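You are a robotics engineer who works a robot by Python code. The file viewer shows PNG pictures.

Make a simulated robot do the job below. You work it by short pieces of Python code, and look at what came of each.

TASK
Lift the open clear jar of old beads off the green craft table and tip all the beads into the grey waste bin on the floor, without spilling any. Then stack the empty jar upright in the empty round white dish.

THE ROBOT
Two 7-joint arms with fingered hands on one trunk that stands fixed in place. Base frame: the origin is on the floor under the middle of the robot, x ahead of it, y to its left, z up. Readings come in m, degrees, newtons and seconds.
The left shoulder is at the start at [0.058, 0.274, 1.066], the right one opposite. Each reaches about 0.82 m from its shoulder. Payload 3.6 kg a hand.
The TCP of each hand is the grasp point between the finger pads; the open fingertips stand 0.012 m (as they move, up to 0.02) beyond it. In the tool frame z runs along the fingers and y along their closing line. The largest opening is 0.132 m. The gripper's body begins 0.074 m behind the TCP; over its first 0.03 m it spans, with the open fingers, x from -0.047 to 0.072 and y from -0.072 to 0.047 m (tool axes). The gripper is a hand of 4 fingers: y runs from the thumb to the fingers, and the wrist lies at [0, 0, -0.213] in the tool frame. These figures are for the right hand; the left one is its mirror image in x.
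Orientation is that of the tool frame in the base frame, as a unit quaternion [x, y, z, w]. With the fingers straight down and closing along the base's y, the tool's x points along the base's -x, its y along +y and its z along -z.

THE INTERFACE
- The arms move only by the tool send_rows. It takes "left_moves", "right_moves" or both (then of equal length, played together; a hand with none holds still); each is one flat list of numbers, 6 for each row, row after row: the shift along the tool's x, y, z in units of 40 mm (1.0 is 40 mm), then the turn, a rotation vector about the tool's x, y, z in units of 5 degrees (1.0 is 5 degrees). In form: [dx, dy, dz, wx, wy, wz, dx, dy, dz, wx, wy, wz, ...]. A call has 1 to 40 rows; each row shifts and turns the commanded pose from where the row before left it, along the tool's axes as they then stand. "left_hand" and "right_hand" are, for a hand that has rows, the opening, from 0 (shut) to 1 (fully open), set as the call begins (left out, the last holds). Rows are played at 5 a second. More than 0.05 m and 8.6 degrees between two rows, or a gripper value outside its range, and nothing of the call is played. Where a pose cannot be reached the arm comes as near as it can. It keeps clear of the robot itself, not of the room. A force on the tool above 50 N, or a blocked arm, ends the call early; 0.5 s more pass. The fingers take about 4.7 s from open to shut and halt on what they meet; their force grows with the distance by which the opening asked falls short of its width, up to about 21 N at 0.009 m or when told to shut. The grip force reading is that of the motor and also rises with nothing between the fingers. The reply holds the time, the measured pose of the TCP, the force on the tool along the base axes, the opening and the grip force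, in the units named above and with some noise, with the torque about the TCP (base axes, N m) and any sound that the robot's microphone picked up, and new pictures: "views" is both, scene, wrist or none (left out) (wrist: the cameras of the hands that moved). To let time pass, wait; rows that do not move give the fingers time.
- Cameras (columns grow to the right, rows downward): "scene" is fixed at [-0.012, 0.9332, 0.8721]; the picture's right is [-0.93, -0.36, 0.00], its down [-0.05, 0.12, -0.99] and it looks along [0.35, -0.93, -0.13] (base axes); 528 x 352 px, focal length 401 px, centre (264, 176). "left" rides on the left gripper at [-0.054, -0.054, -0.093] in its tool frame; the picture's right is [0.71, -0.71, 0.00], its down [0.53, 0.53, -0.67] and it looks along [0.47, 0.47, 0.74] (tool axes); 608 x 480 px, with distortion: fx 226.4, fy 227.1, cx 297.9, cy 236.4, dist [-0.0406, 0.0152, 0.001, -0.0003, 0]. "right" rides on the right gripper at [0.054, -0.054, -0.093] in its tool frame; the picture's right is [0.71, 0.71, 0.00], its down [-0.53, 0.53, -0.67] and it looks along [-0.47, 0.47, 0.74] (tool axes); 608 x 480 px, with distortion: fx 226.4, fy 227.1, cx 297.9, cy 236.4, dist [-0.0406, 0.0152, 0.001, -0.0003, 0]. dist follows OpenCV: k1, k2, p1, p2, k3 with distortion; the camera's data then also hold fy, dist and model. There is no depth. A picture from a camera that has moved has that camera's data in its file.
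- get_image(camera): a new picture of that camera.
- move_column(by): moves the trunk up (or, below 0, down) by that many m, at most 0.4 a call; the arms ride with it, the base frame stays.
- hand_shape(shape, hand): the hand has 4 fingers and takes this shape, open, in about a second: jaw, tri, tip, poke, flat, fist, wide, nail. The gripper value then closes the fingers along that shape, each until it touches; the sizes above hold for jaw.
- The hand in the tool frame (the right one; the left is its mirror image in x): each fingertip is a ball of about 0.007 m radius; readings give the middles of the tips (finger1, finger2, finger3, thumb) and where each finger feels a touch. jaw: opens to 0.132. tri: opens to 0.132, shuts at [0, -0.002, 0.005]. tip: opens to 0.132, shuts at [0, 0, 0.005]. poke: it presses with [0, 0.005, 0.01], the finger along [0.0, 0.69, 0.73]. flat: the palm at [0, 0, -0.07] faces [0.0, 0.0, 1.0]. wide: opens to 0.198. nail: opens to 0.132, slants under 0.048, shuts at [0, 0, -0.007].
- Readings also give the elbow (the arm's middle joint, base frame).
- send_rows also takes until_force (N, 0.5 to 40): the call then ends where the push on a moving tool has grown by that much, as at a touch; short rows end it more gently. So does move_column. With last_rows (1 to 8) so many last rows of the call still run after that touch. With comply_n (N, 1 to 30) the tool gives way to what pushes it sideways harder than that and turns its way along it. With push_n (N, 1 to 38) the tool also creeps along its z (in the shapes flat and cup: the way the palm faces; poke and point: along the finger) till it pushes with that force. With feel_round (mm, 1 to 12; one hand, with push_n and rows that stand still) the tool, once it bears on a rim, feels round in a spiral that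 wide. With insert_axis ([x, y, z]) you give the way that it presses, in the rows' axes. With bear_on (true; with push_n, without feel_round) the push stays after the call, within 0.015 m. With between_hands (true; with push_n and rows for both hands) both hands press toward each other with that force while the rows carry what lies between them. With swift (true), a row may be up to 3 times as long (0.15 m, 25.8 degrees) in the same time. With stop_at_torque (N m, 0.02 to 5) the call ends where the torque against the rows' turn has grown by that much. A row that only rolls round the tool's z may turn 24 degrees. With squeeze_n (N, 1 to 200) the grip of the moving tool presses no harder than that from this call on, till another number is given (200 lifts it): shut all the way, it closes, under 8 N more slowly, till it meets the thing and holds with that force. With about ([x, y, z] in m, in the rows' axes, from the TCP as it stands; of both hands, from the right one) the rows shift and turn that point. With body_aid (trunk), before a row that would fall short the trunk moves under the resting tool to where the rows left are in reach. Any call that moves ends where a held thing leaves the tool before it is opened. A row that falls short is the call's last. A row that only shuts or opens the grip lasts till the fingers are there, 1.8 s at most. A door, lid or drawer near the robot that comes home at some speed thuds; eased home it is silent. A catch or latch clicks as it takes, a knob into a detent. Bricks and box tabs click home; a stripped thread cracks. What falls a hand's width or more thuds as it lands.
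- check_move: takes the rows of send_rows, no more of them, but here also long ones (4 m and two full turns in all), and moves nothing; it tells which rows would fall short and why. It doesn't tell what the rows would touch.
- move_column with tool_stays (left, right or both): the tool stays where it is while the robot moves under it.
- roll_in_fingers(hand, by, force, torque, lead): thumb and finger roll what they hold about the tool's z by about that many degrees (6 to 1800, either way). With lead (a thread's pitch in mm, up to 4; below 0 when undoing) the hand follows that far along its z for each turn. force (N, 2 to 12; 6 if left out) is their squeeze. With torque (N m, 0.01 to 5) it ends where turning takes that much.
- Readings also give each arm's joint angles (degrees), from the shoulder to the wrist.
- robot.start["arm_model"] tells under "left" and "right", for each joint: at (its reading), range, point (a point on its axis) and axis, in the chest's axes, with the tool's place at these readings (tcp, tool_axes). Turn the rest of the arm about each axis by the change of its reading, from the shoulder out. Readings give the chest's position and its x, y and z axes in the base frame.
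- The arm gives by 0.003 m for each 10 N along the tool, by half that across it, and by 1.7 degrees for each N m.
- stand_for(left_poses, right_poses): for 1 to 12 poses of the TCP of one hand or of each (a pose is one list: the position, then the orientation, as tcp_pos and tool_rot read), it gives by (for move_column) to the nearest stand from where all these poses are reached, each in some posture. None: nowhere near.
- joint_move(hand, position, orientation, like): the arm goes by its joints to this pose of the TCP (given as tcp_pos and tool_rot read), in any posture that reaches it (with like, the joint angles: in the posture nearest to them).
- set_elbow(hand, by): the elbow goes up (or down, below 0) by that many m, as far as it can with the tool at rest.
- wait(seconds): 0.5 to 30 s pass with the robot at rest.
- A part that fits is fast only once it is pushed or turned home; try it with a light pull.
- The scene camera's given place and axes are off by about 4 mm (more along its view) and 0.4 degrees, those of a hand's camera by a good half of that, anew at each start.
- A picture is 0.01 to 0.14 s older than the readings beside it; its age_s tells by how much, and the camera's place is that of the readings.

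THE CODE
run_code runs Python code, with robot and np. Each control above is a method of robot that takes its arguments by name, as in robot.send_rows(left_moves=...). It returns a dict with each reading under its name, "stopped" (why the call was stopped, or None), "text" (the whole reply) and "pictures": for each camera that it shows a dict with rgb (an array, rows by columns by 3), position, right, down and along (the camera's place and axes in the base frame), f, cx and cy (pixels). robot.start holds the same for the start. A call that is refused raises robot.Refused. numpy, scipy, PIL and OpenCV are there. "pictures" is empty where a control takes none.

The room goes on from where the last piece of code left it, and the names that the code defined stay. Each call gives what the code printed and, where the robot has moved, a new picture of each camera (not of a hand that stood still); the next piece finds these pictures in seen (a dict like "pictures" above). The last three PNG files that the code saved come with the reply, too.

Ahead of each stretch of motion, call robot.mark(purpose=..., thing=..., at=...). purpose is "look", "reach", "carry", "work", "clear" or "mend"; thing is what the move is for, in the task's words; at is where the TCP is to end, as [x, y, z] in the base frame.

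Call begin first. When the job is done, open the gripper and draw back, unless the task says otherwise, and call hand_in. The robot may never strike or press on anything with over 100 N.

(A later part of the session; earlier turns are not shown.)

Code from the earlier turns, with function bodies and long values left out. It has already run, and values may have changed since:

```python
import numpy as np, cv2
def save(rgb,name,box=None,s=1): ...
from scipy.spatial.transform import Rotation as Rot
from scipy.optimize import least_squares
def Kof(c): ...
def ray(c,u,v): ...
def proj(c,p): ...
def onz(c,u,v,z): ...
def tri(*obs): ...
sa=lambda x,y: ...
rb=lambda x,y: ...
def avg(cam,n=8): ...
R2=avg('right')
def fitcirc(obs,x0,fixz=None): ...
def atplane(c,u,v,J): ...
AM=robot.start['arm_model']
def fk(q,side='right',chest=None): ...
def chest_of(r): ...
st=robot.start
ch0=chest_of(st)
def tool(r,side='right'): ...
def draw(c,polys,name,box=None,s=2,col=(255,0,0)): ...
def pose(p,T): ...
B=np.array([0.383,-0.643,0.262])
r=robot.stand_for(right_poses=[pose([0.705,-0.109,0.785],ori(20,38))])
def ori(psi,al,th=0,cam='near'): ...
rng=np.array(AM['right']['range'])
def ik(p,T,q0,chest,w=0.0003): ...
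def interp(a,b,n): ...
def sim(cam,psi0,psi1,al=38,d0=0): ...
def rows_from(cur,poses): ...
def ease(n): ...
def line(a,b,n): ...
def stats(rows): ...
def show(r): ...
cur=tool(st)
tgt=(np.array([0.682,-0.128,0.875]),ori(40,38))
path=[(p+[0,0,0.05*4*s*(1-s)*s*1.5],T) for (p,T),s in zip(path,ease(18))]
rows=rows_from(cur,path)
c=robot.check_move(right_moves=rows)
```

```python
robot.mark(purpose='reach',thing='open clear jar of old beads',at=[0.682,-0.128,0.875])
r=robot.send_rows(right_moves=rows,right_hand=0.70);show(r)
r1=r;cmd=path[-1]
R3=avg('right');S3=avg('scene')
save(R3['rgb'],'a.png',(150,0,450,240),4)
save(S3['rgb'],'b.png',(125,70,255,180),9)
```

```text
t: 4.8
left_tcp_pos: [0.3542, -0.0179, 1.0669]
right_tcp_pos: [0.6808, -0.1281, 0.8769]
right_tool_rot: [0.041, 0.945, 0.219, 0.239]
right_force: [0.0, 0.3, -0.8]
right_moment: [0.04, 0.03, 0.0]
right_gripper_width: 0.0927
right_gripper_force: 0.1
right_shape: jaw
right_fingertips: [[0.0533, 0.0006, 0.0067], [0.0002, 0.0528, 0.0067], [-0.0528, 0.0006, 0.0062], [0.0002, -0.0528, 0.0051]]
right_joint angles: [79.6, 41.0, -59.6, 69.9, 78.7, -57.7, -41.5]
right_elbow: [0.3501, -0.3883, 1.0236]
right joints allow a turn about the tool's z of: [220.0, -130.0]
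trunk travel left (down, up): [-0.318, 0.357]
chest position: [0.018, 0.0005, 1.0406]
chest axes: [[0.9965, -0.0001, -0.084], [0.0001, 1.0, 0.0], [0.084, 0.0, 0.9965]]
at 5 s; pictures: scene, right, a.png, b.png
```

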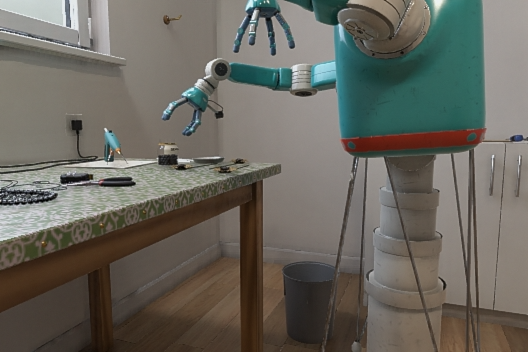

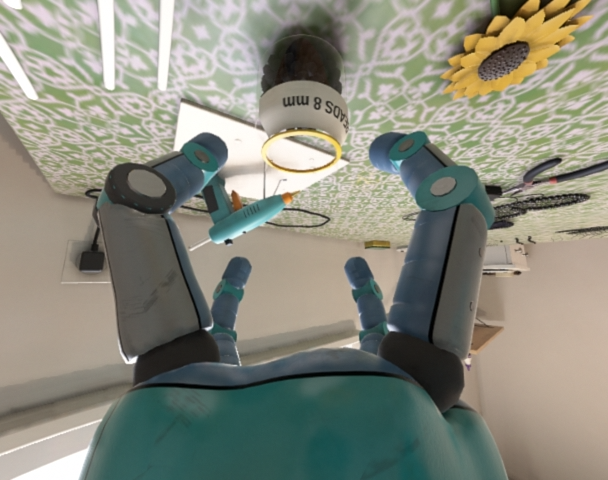

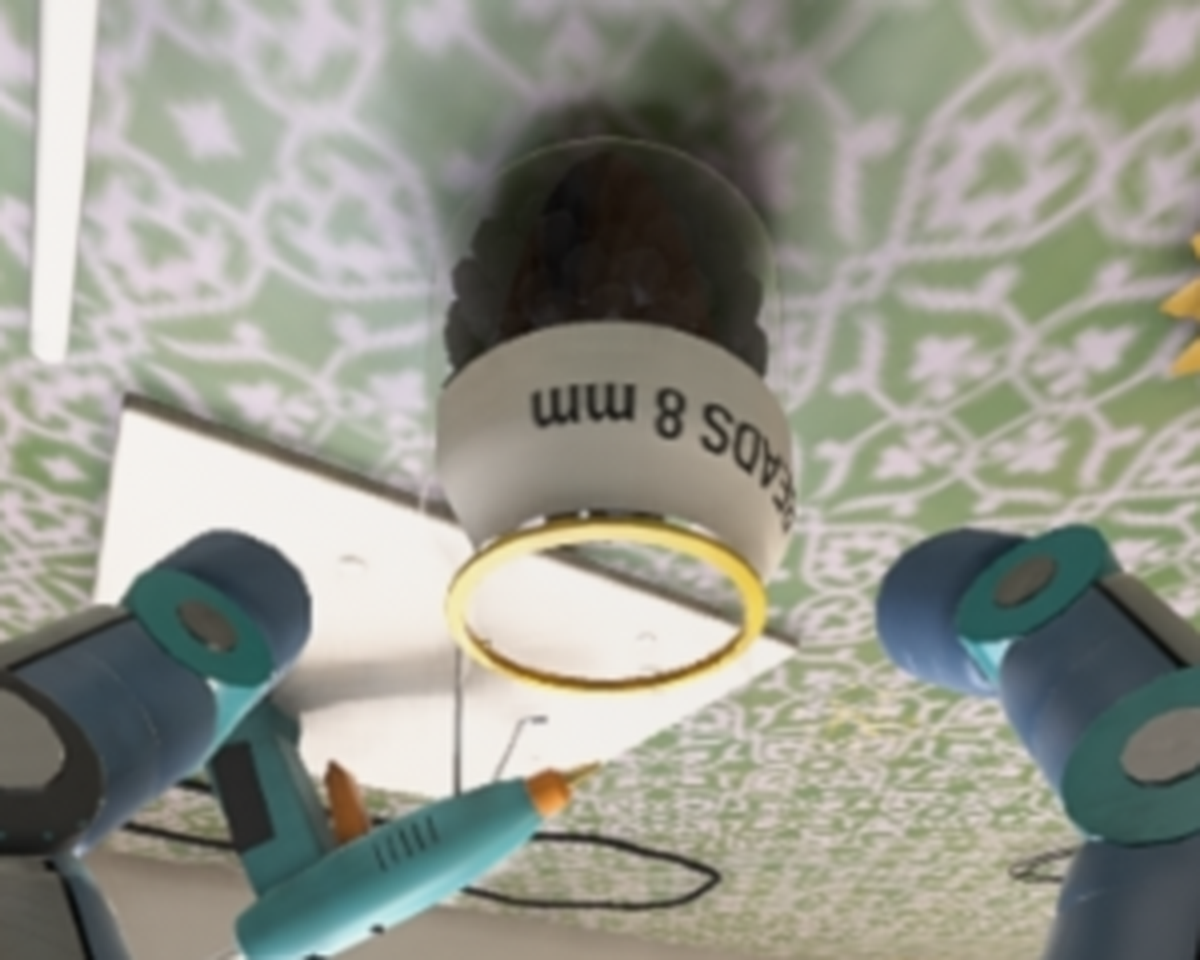

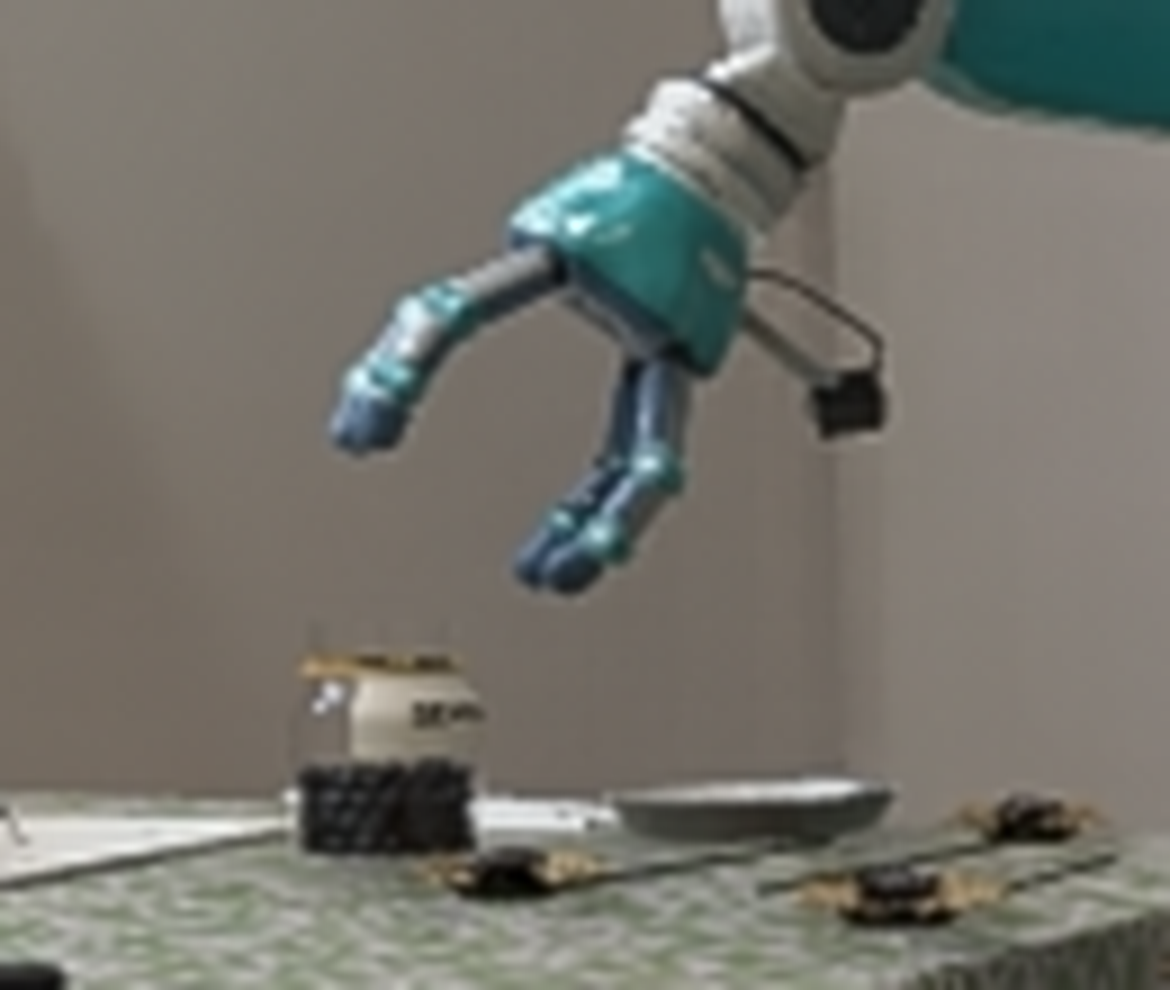

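```python
p,T=tool(r1)
tips=p+np.array(r1['right_fingertips'])@T.T
print(tips)
print('scene tips',(proj(S3,tips)+.5-[125,70])*9)
print('hand tips',(proj(R3,tips)+.5-[150,0])*4, proj(R3,tips))
r3=lambda x,y:(R3,150+x/4-.5,y/4-.5)
s3=lambda x,y:(S3,125+x/9-.5,70+y/9-.5)
r2=lambda x,y:(R2,235+x/12-.5,215+y/12-.5)
ring=[r3(x,y) for x,y in [(446,610),(470,560),(530,530),(610,519),(690,532),(745,567),(768,610),(745,655),(690,682),(610,693),(530,681),(470,652)]]
ring2=[r2(x,y) for x,y in [(363,930),(400,875),(485,855),(570,875),(612,930),(570,990),(490,1008),(405,987)]]
rs=[s3(301,667),s3(461,664)]
print('ring',fitcirc(ring+rs,[0.705,-0.109,0.81,0.027]))
print('ring+r2',fitcirc(ring+rs+ring2,[0.705,-0.109,0.81,0.027]))
lab=[r3(x,y) for x,y in [(447,385),(480,356),(530,331),(610,320),(690,334),(740,358),(770,385)]]
base=[r3(x,y) for x,y in [(470,200),(500,174),(550,147),(610,138),(670,148),(720,178),(760,225),(776,275)]]
for z in [0.740,0.744,0.748]: print('base',z,fitcirc(base,[0.705,-0.109,z,0.032],z))
for z in [0.77,0.775,0.78]: print('lab',z,fitcirc(lab,[0.705,-0.109,z,0.032],z))
print('mat1',tri(r3(125,407),r2(92,752)),'mat2',tri(r3(797,648),r2(728,1015)))
print('nozzle',tri(r3(597,767),rb(420,803),sa(181,266)))
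print('fl3',tri((R3,503,62),rb(663,620),sa(548,330)))
g=R3['rgb'][10:210,240:370];save(np.clip(255*(g/255)**0.6,0,255),'a.png',None,6)
```

```text
[[ 0.6369 -0.1152  0.8487]
 [ 0.6823 -0.0779  0.8944]
 [ 0.7303 -0.1347  0.8952]
 [ 0.6845 -0.1736  0.8499]]
scene tips [[560.9294 552.1549]
 [375.9604 412.7435]
 [354.2307 414.379 ]
 [532.8091 544.9639]]
hand tips [[ 949.4338  605.7688]
 [ 829.951  1047.511 ]
 [ 385.3587 1052.0889]
 [ 278.7667  608.5933]] [[386.8585 150.9422]
 [356.9877 261.3778]
 [245.8397 262.5222]
 [219.1917 151.6483]]
ring (array([ 0.7104, -0.1028,  0.8139,  0.0302]), array([-0.21,  0.28,  0.22,  0.24, -0.04, -1.13, -0.06,  0.84,  0.47,  0.06, -0.49, -0.31,  0.93,  1.87]))
ring+r2 (array([ 0.7094, -0.1037,  0.8145,  0.0299]), array([-0.19,  0.11,  0.  ,  0.02, -0.22, -1.21,  0.07,  1.07,  0.69,  0.27, -0.29, -0.14,  1.14,  1.76,  0.13,  1.2 ,  1.46,  1.2 , -0.24, -1.38, -1.  ,
       -0.75]))
base 0.74 (array([ 0.7135, -0.1   ,  0.7398,  0.0352]), array([ 0.05, -0.28,  0.16,  0.17,  0.23, -0.38, -0.17,  0.24]))
base 0.744 (array([ 0.7106, -0.1026,  0.7728,  0.0343]), array([ 0.05, -0.28,  0.16,  0.17,  0.23, -0.38, -0.17,  0.24]))
base 0.748 (array([ 0.7076, -0.1051,  0.746 ,  0.0334]), array([ 0.05, -0.28,  0.16,  0.17,  0.23, -0.38, -0.17,  0.24]))
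lab 0.77 (array([-1.2472, -1.7268,  0.77  , -2.5269]), array([ 8.37,  1.04, -5.31, -8.21, -4.82,  1.11,  7.82]))
lab 0.775 (array([ 0.7176, -0.0965,  0.775 ,  0.0382]), array([-0.1 , -0.04,  0.29, -0.01, -0.25, -0.01,  0.12]))
lab 0.78 (array([ 0.7127, -0.1007,  0.7763,  0.0368]), array([-0.1 , -0.04,  0.29, -0.01, -0.25, -0.01,  0.11]))
mat1 (array([ 0.787 , -0.1748,  0.7545]), [0.0005, 0.0005]) mat2 (array([0.7525, 0.0145, 0.7602]), [0.0008, 0.0008])
nozzle (array([ 0.8133, -0.0208,  0.7871]), [0.0048, 0.0032, 0.0062])
fl3 (array([ 0.6003, -0.0204,  0.7595]), [0.0038, 0.003, 0.0019])
at 5 s; pictures: a.png
```

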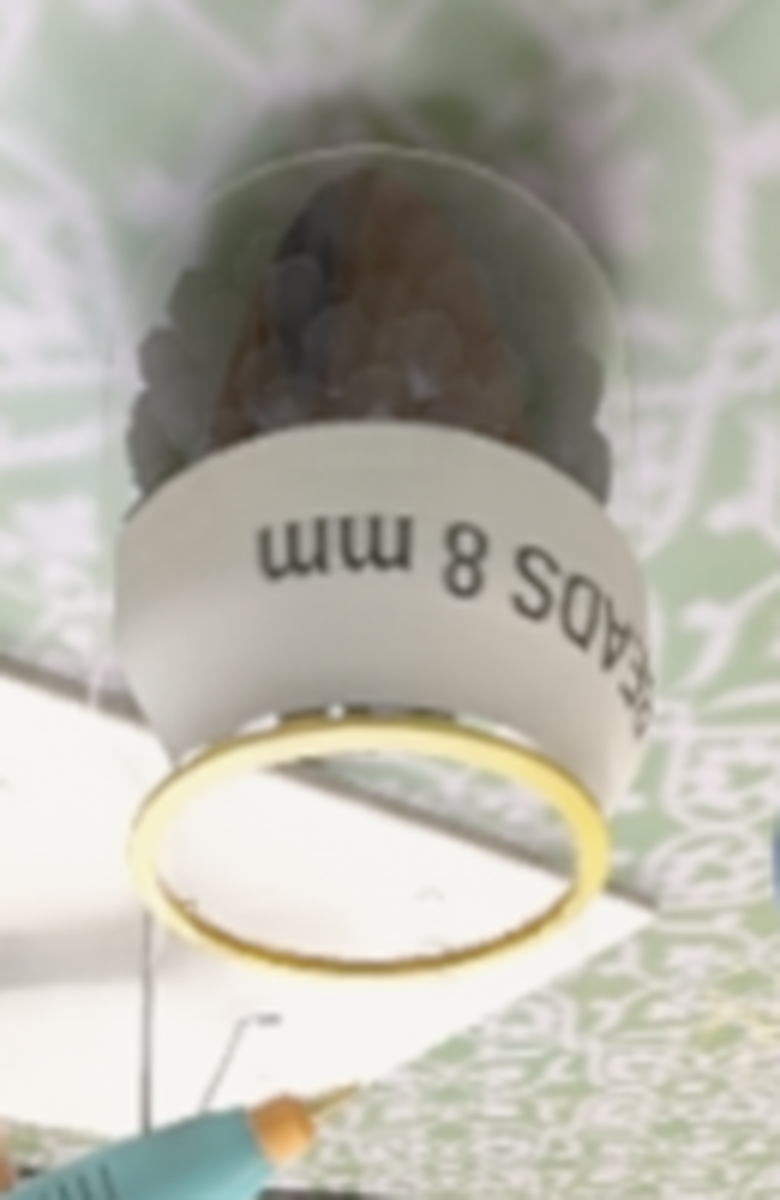

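```python
def sph(c,ctr,rad=0.007):
    d=ctr-np.array(c['position']);D=np.linalg.norm(d);d/=D
    a=np.cross(d,[0,0,1.]);a/=np.linalg.norm(a);b=np.cross(d,a);th=np.linspace(0,2*np.pi,40)
    return ctr+rad*D/np.sqrt(D*D-rad*rad)*(np.outer(np.cos(th),a)+np.outer(np.sin(th),b))
tn=np.array([[0.0533,0,0.006],[0,0.0533,0.006],[-0.0533,0,0.006],[0,-0.0533,0.006]])
tips=p+tn@T.T
draw(R3,[sph(R3,t) for t in tips],'a.png',(170,115,440,300),5)
p0,T0=tool(st);tn0=np.array([[0.073,0,0.005],[0,0.073,0.005],[-0.073,0,0.005],[0,-0.073,0.005]]);tips0=p0+tn0@T0.T
draw(R2,[sph(R2,t) for t in tips0],'b.png',(125,85,470,305),4)
draw(S3,[sph(S3,t) for t in tips],'c.png',(150,100,210,145),20)
```

```text
at 5 s; pictures: a.png, b.png, c.png
```

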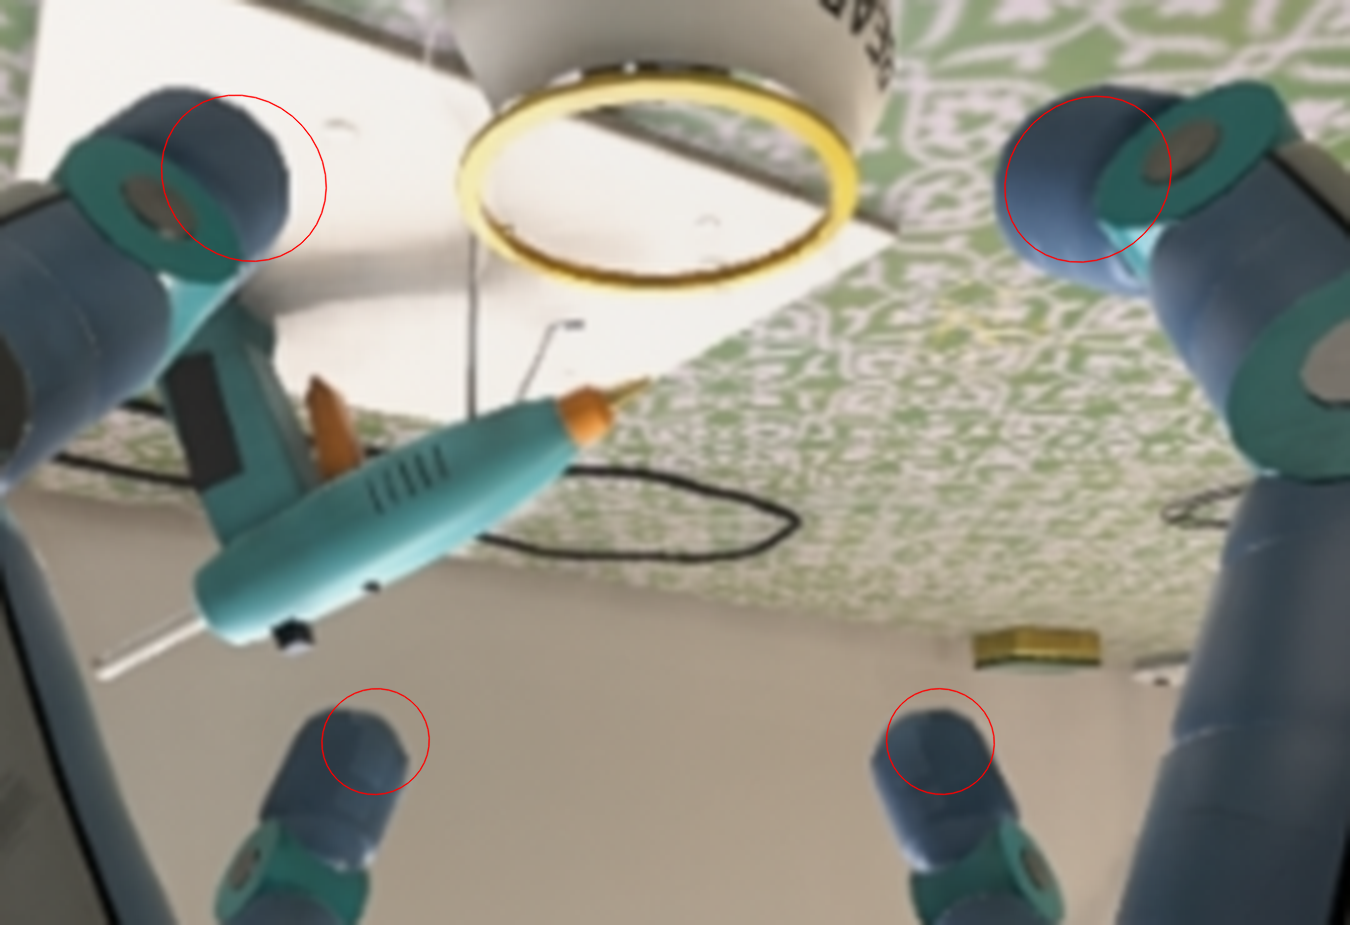

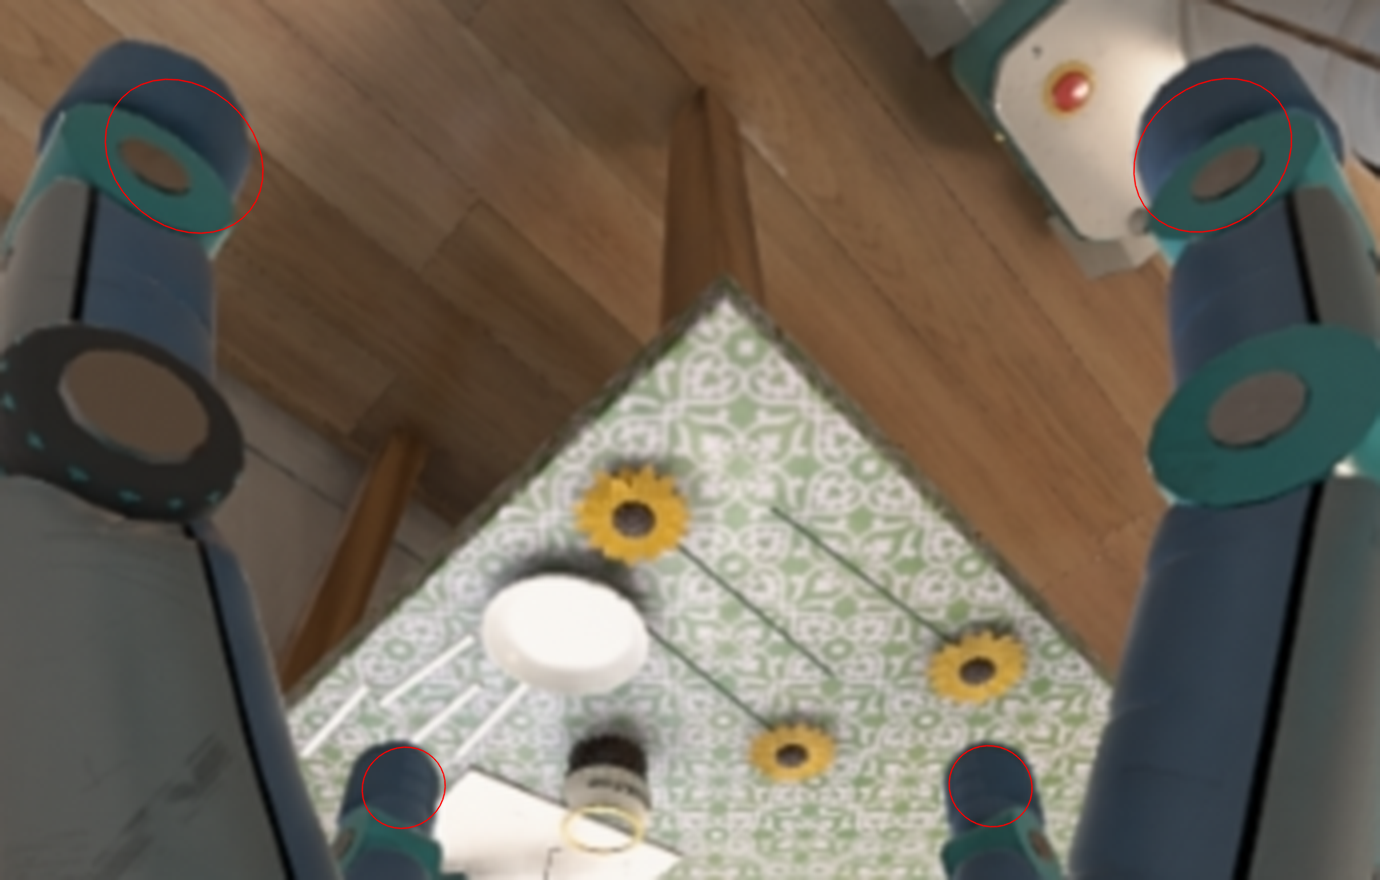

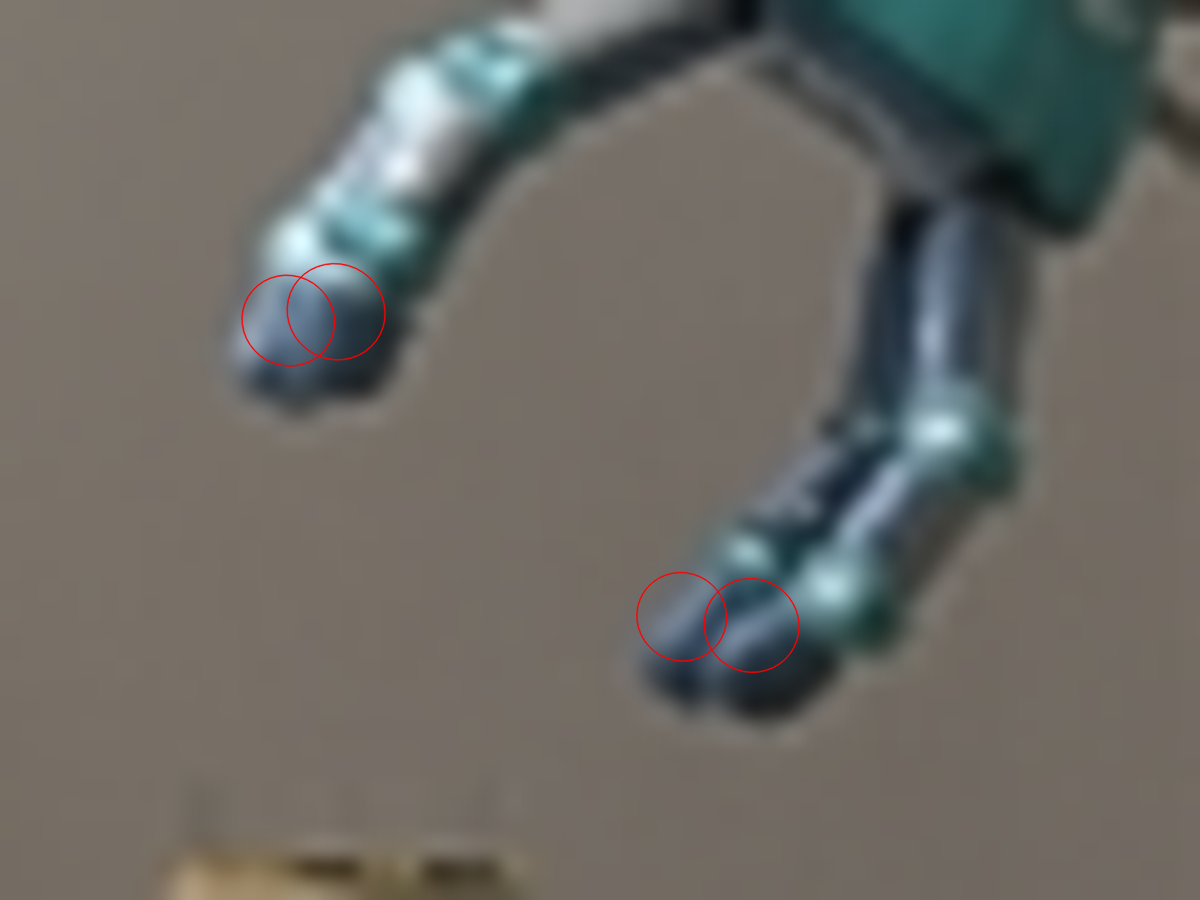

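```python
AL=37
Tg=ori(40,AL);pg=np.array([0.706,-0.1058,0.7865])-0.006*Tg[:,2]
n=9;e=ease(n)
path=[]
for (pp,TT),s in zip(line(cmd,(pg,Tg),n),e):
    sh=1-(1-s)**1.6
    pp=np.r_[cmd[0][:2]+(pg[:2]-cmd[0][:2])*sh,pp[2]];path.append((pp,TT))
rows=rows_from(cmd,path);print(stats(rows),pg)
robot.mark(purpose='reach',thing='open clear jar of old beads',at=[float(x) for x in pg])
r=robot.send_rows(right_moves=rows);show(r);r2_=r;cmd=path[-1]
R4=avg('right');S4=avg('scene')
def circ(c,rad,z):
    th=np.linspace(0,2*np.pi,80);return np.stack([c[0]+rad*np.cos(th),c[1]+rad*np.sin(th),z+0*th],1)
JC=[0.7065,-0.1065]
draw(R4,[circ(JC,.033,.75),circ(JC,.033,.783),circ(JC,.033,.803),circ(JC,.028,.816),circ(JC,.024,.831)],'a.png',(160,80,450,320),4)
save(S4['rgb'],'b.png',(135,100,235,180),12)
```

```text
(9, np.float64(0.0148), np.float64(0.17)) [ 0.7032 -0.1081  0.7913]
t: 6.9
left_tcp_pos: [0.3542, -0.018, 1.0669]
right_tcp_pos: [0.7003, -0.1084, 0.7933]
right_tool_rot: [0.042, 0.947, 0.217, 0.234]
right_force: [0.1, -0.4, 0.8]
right_moment: [-0.01, 0.0, -0.04]
right_gripper_width: 0.0927
right_gripper_force: 0.1
right_shape: jaw
right_fingertips: [[0.0533, 0.0006, 0.0067], [0.0002, 0.0528, 0.0067], [-0.0528, 0.0006, 0.0062], [0.0002, -0.0528, 0.0051]]
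right_joint angles: [75.6, 30.7, -60.8, 55.4, 77.0, -50.9, -48.9]
right_elbow: [0.3553, -0.3441, 0.981]
right joints allow a turn about the tool's z of: [230.0, -120.0]
trunk travel left (down, up): [-0.318, 0.357]
chest position: [0.018, 0.0004, 1.0406]
chest axes: [[0.9965, -0.0001, -0.084], [0.0001, 1.0, 0.0001], [0.084, -0.0001, 0.9965]]
at 7 s; pictures: scene, right, a.png, b.png
```

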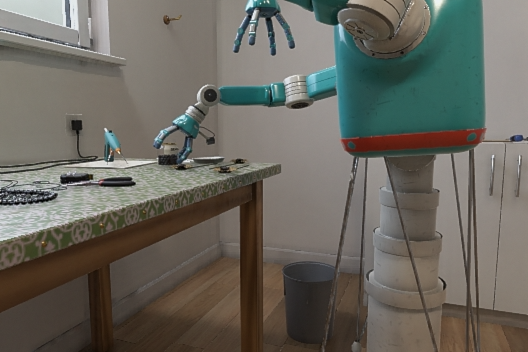

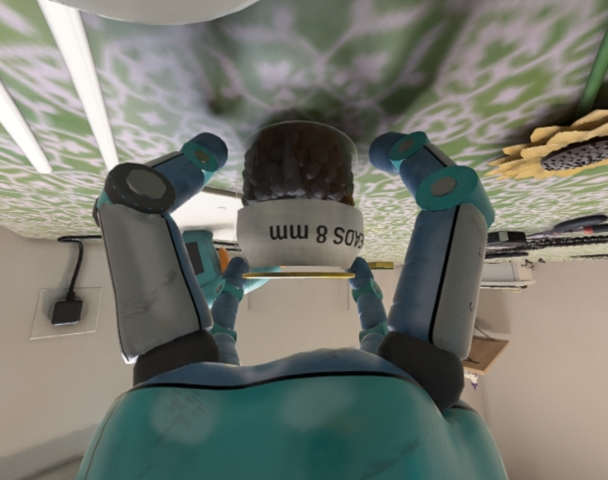

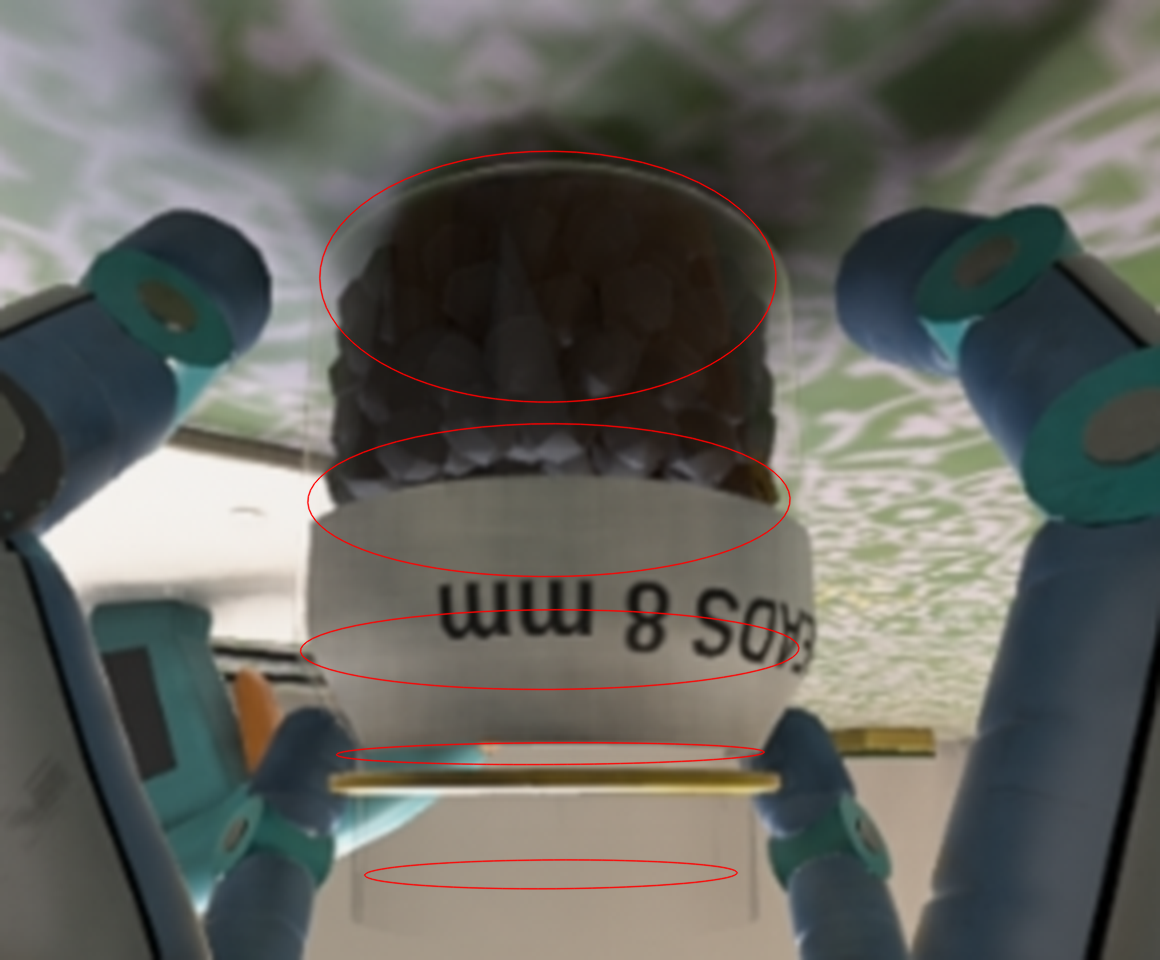

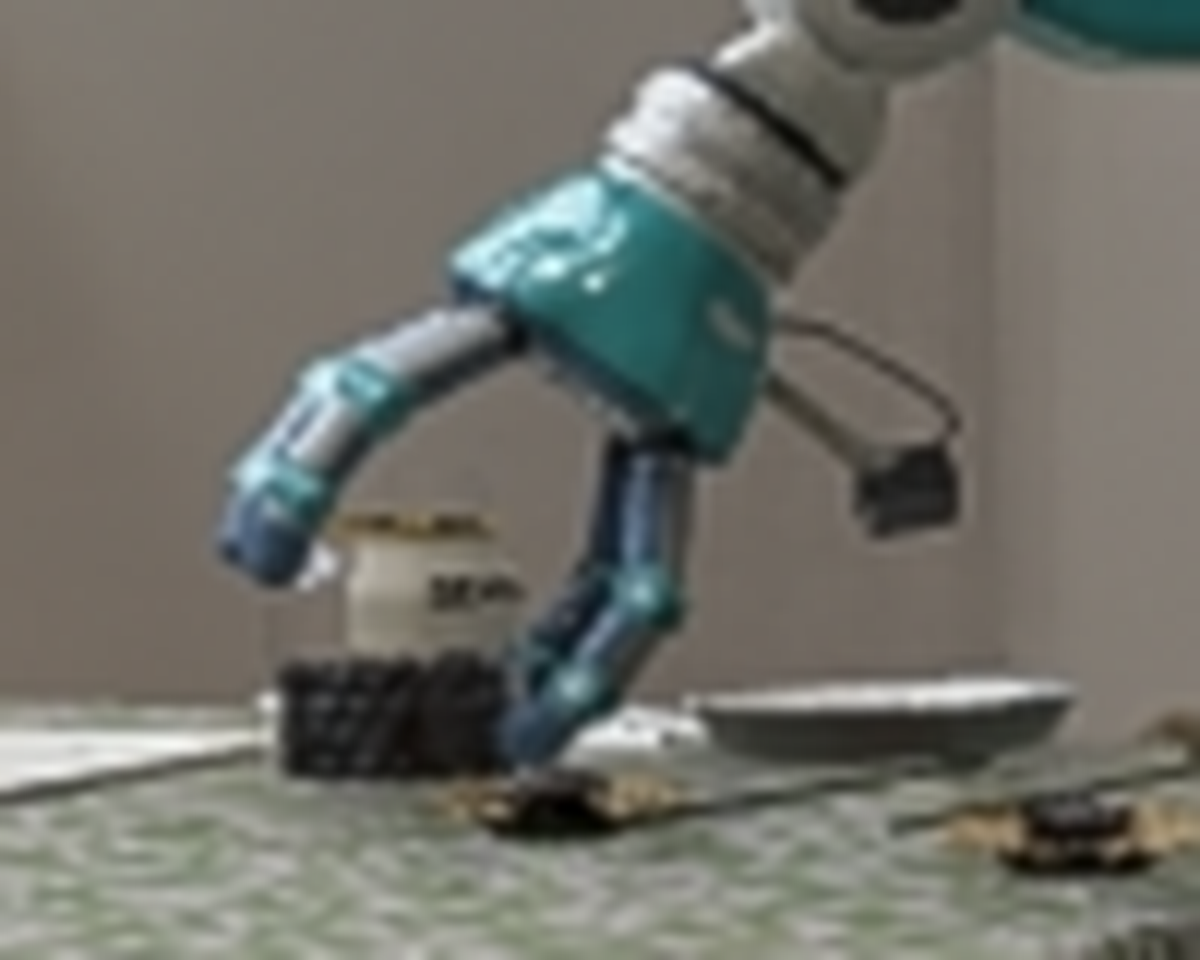

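```python
r4=lambda x,y:(R4,160+x/4-.5,80+y/4-.5)
print('8',tri(r3(670,412),r4(647,615)))
print('m',tri(r3(535,410),r4(444,612)))
base4=[r4(x,y) for x,y in [(400,198),(460,174),(545,164),(640,176),(720,208),(770,250)]]
lab4=[r4(x,y) for x,y in [(315,520),(380,492),(460,479),(550,474),(650,479),(740,495),(800,522)]]
print('base',fitcirc(base+base4,[0.705,-0.107,.75,0.033]))
print('lab',fitcirc(lab+lab4,[0.705,-0.107,.785,0.033]))
print('ring',fitcirc(ring,[0.705,-0.107,.8195,0.028],0.8195))
print('ring ctr',tri(r3(607,612),r4(555,782)))
p,T=tool(r2_);print('tipplane',p+0.006*T[:,2]);print(p+np.array(r2_['right_fingertips'])@T.T)
print('cam in tool',T.T@(R4['position']-p))
for n_,(x,y) in dict(l=(305,600),r=(812,600),shl=(306,650),ringl=(330,783),ringr=(779,780),topl=(352,920),topr=(758,918)).items():
    print(n_,atplane(*r4(x,y),np.array([0.704,-0.1075,0.8])))
```

```text
8 (array([ 0.6726, -0.1229,  0.8044]), [0.0002, 0.0002])
m (array([ 0.6855, -0.1378,  0.8039]), [0.0003, 0.0003])
base (array([ 0.702 , -0.1099,  0.7555,  0.0318]), array([ 0.12, -0.24,  0.17,  0.15,  0.2 , -0.41, -0.2 ,  0.24, -0.54,  0.4 ,  0.44, -0.13, -0.47,  0.3 ]))
lab (array([ 0.7017, -0.11  ,  0.7909,  0.0332]), array([ 0.24,  0.16,  0.35, -0.08, -0.38, -0.15,  0.01, -0.59,  0.18,  0.05,  0.04, -0.02,  0.05,  0.22]))
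ring (array([ 0.7031, -0.1091,  0.8195,  0.0283]), array([-0.18,  0.36,  0.31,  0.34,  0.06, -1.03, -0.01,  0.84,  0.44,  0.02, -0.52, -0.33]))
ring ctr (array([ 0.7004, -0.1111,  0.8196]), [0.0002, 0.0002])
tipplane [ 0.7031 -0.1061  0.7885]
[[ 0.6561 -0.0956  0.7656]
 [ 0.7021 -0.0581  0.8106]
 [ 0.75   -0.115   0.811 ]
 [ 0.7036 -0.154   0.7664]]
cam in tool [ 0.0517 -0.055  -0.0933]
l [ 0.7261 -0.1335  0.795 ]
r [ 0.6814 -0.0809  0.7955]
shl [ 0.7258 -0.1331  0.8019]
ringl [ 0.7232 -0.1301  0.8195]
ringr [ 0.6851 -0.0853  0.8195]
topl [ 0.721  -0.1275  0.8368]
topr [ 0.6874 -0.088   0.8368]
at 7 s; pictures: none, as the robot has not moved
```

```python
cur=tool(r2_)
tg=(cur[0]+[0.0,-0.0015,-0.002],Tg)
path=line(cur,tg,2)+[tg]*7
robot.mark(purpose='reach',thing='open clear jar of old beads',at=[float(x) for x in tg[0]])
r=robot.send_rows(right_moves=rows_from(cur,path),right_hand=0.0,squeeze_n=14);show(r);r3_=r
R5=avg('right');S5=avg('scene')
save(R5['rgb'],'a.png',(160,80,450,340),4)
save(S5['rgb'],'b.png',(135,100,235,180),12)
```

```text
t: 9.7
left_tcp_pos: [0.3538, -0.0178, 1.0671]
right_tcp_pos: [0.7037, -0.109, 0.792]
right_tool_rot: [0.041, 0.948, 0.213, 0.234]
right_force: [-1.8, 0.0, 3.4]
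right_mean force: [-0.41, -0.06, 0.88]
right_moment: [-0.07, 0.14, -0.02]
right_gripper_width: 0.0671
right_gripper_force: 14.0
right_shape: jaw
right_fingertips: [[0.04, -0.001, 0.0049], [-0.0006, 0.0363, 0.0055], [-0.0382, -0.0003, 0.0053], [0.0003, -0.0423, 0.0058]]
right_touch: [[0.0368, -0.0001, 0.0074], [-0.0003, 0.033, 0.0041], [-0.0346, 0.0002, 0.0039], [0.0002, -0.0381, 0.0073]]
right_joint angles: [75.7, 30.3, -60.9, 54.6, 76.9, -51.0, -49.3]
right_elbow: [0.3593, -0.3421, 0.9836]
right joints allow a turn about the tool's z of: [230.0, -120.0]
trunk travel left (down, up): [-0.318, 0.357]
chest position: [0.0175, 0.0005, 1.0407]
chest axes: [[0.9965, 0.0, -0.0835], [0.0, 1.0, -0.0001], [0.0835, 0.0001, 0.9965]]
at 10 s; pictures: scene, right, a.png, b.png
```

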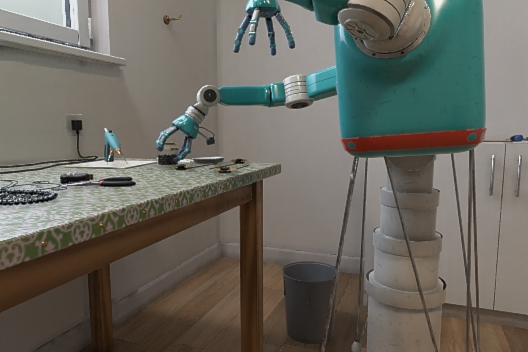

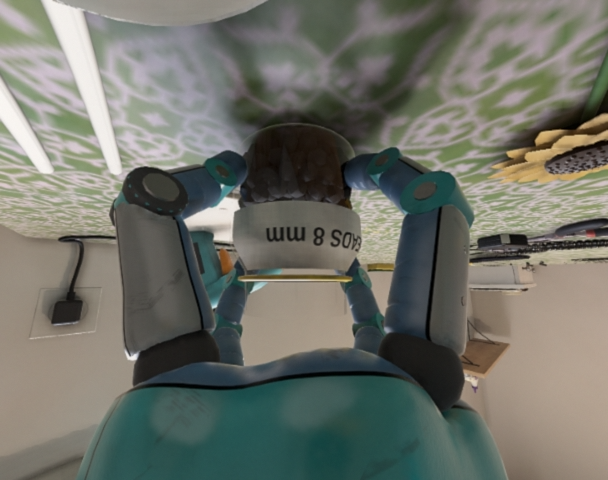

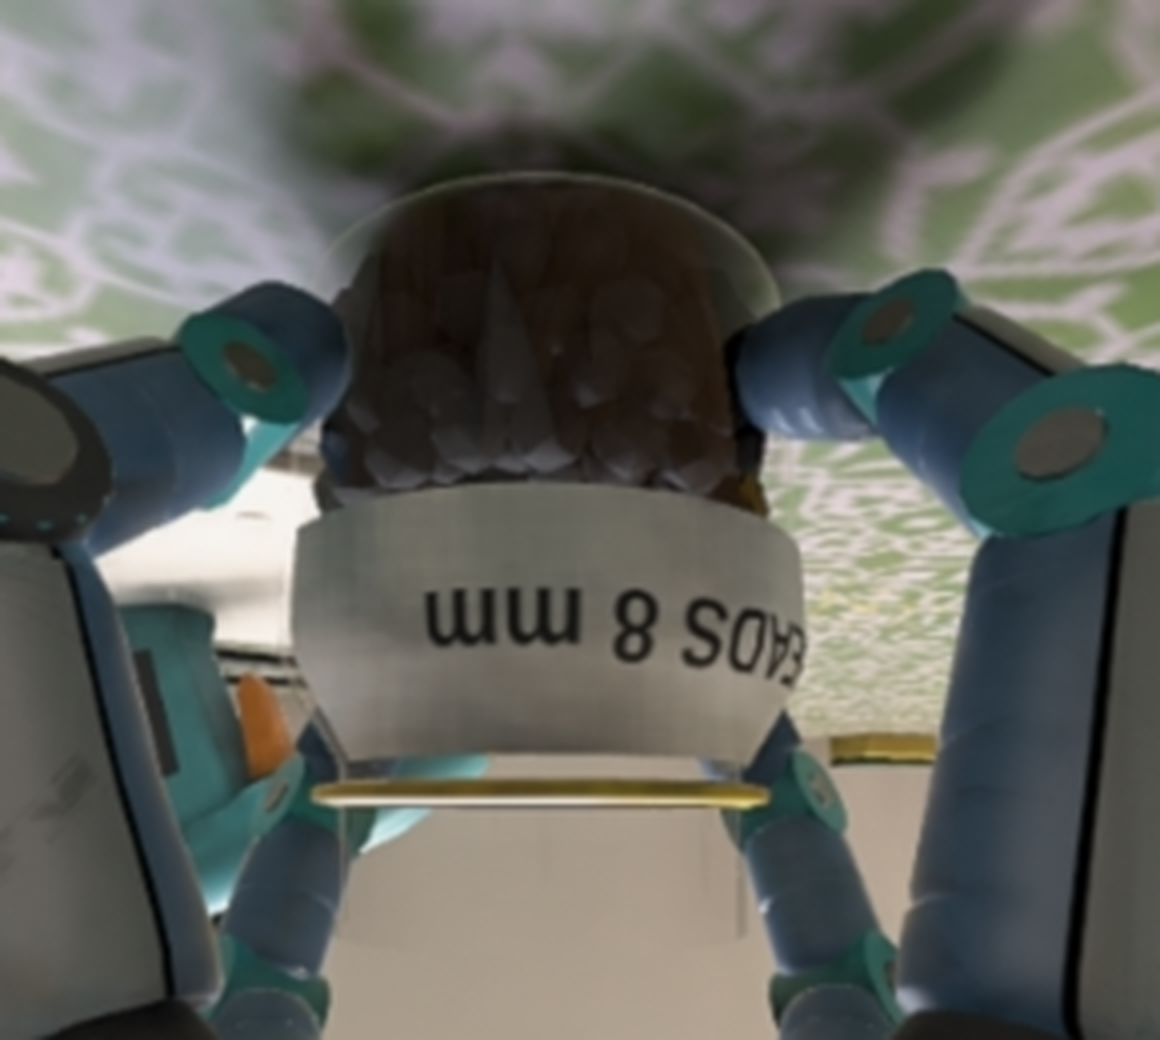

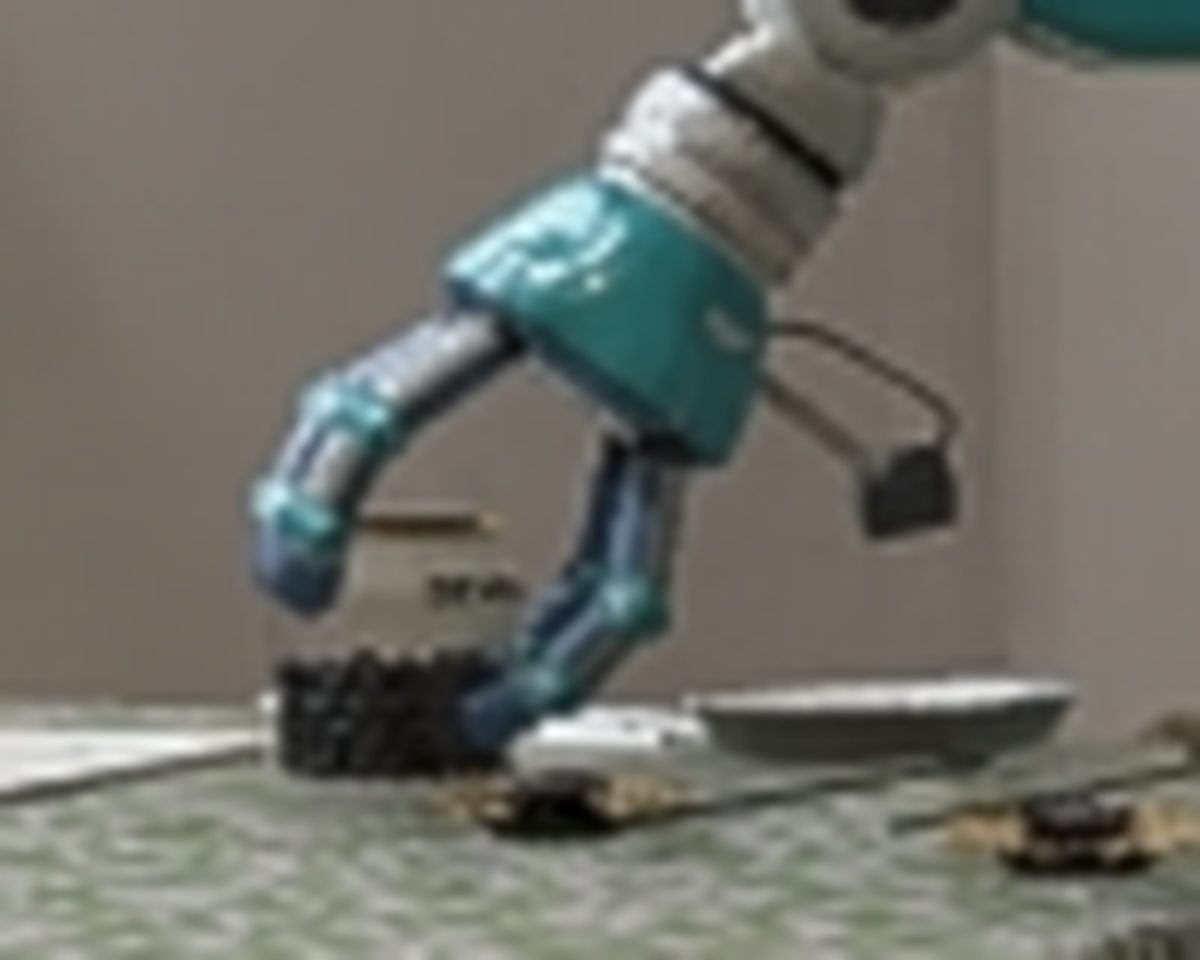

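```python
pG,TG=tool(r3_)
cur=tool(r3_)
n=8;path=[]
for s in ease(n):
    path.append((cur[0]+np.array([-0.02*s**3,-0.025*s**3,0.065*s]),Tg))
robot.mark(purpose='carry',thing='open clear jar of old beads',at=[float(x) for x in path[-1][0]])
r=robot.send_rows(right_moves=rows_from(cur,path));show(r);r4_=r
R6=avg('right');S6=avg('scene')
save(R6['rgb'],'a.png',(160,80,450,340),4)
save(S6['rgb'],'b.png',(135,90,245,180),11)
```

```text
t: 11.7
left_tcp_pos: [0.3543, -0.0179, 1.0669]
right_tcp_pos: [0.6834, -0.1346, 0.8554]
right_tool_rot: [0.041, 0.947, 0.213, 0.235]
right_force: [-0.5, 0.9, -0.8]
right_moment: [-0.01, -0.02, -0.01]
right_gripper_width: 0.0671
right_gripper_force: 14.4
right_shape: jaw
right_fingertips: [[0.0391, -0.0001, 0.0049], [-0.0006, 0.0363, 0.0055], [-0.0382, -0.0003, 0.0053], [0.0003, -0.0423, 0.0058]]
right_touch: [[0.0365, -0.0004, 0.0065], [-0.0002, 0.0316, 0.0044], [-0.0345, 0.0005, 0.0038], [0.0001, -0.0378, 0.0067]]
right_joint angles: [77.9, 40.2, -60.0, 68.3, 78.3, -56.7, -43.0]
right_elbow: [0.3496, -0.3883, 1.0156]
right joints allow a turn about the tool's z of: [220.0, -130.0]
trunk travel left (down, up): [-0.318, 0.357]
chest position: [0.0176, -0.0003, 1.0412]
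chest axes: [[0.9965, 0.0, -0.0834], [0.0, 1.0, 0.0], [0.0834, 0.0, 0.9965]]
at 12 s; pictures: scene, right, a.png, b.png
```

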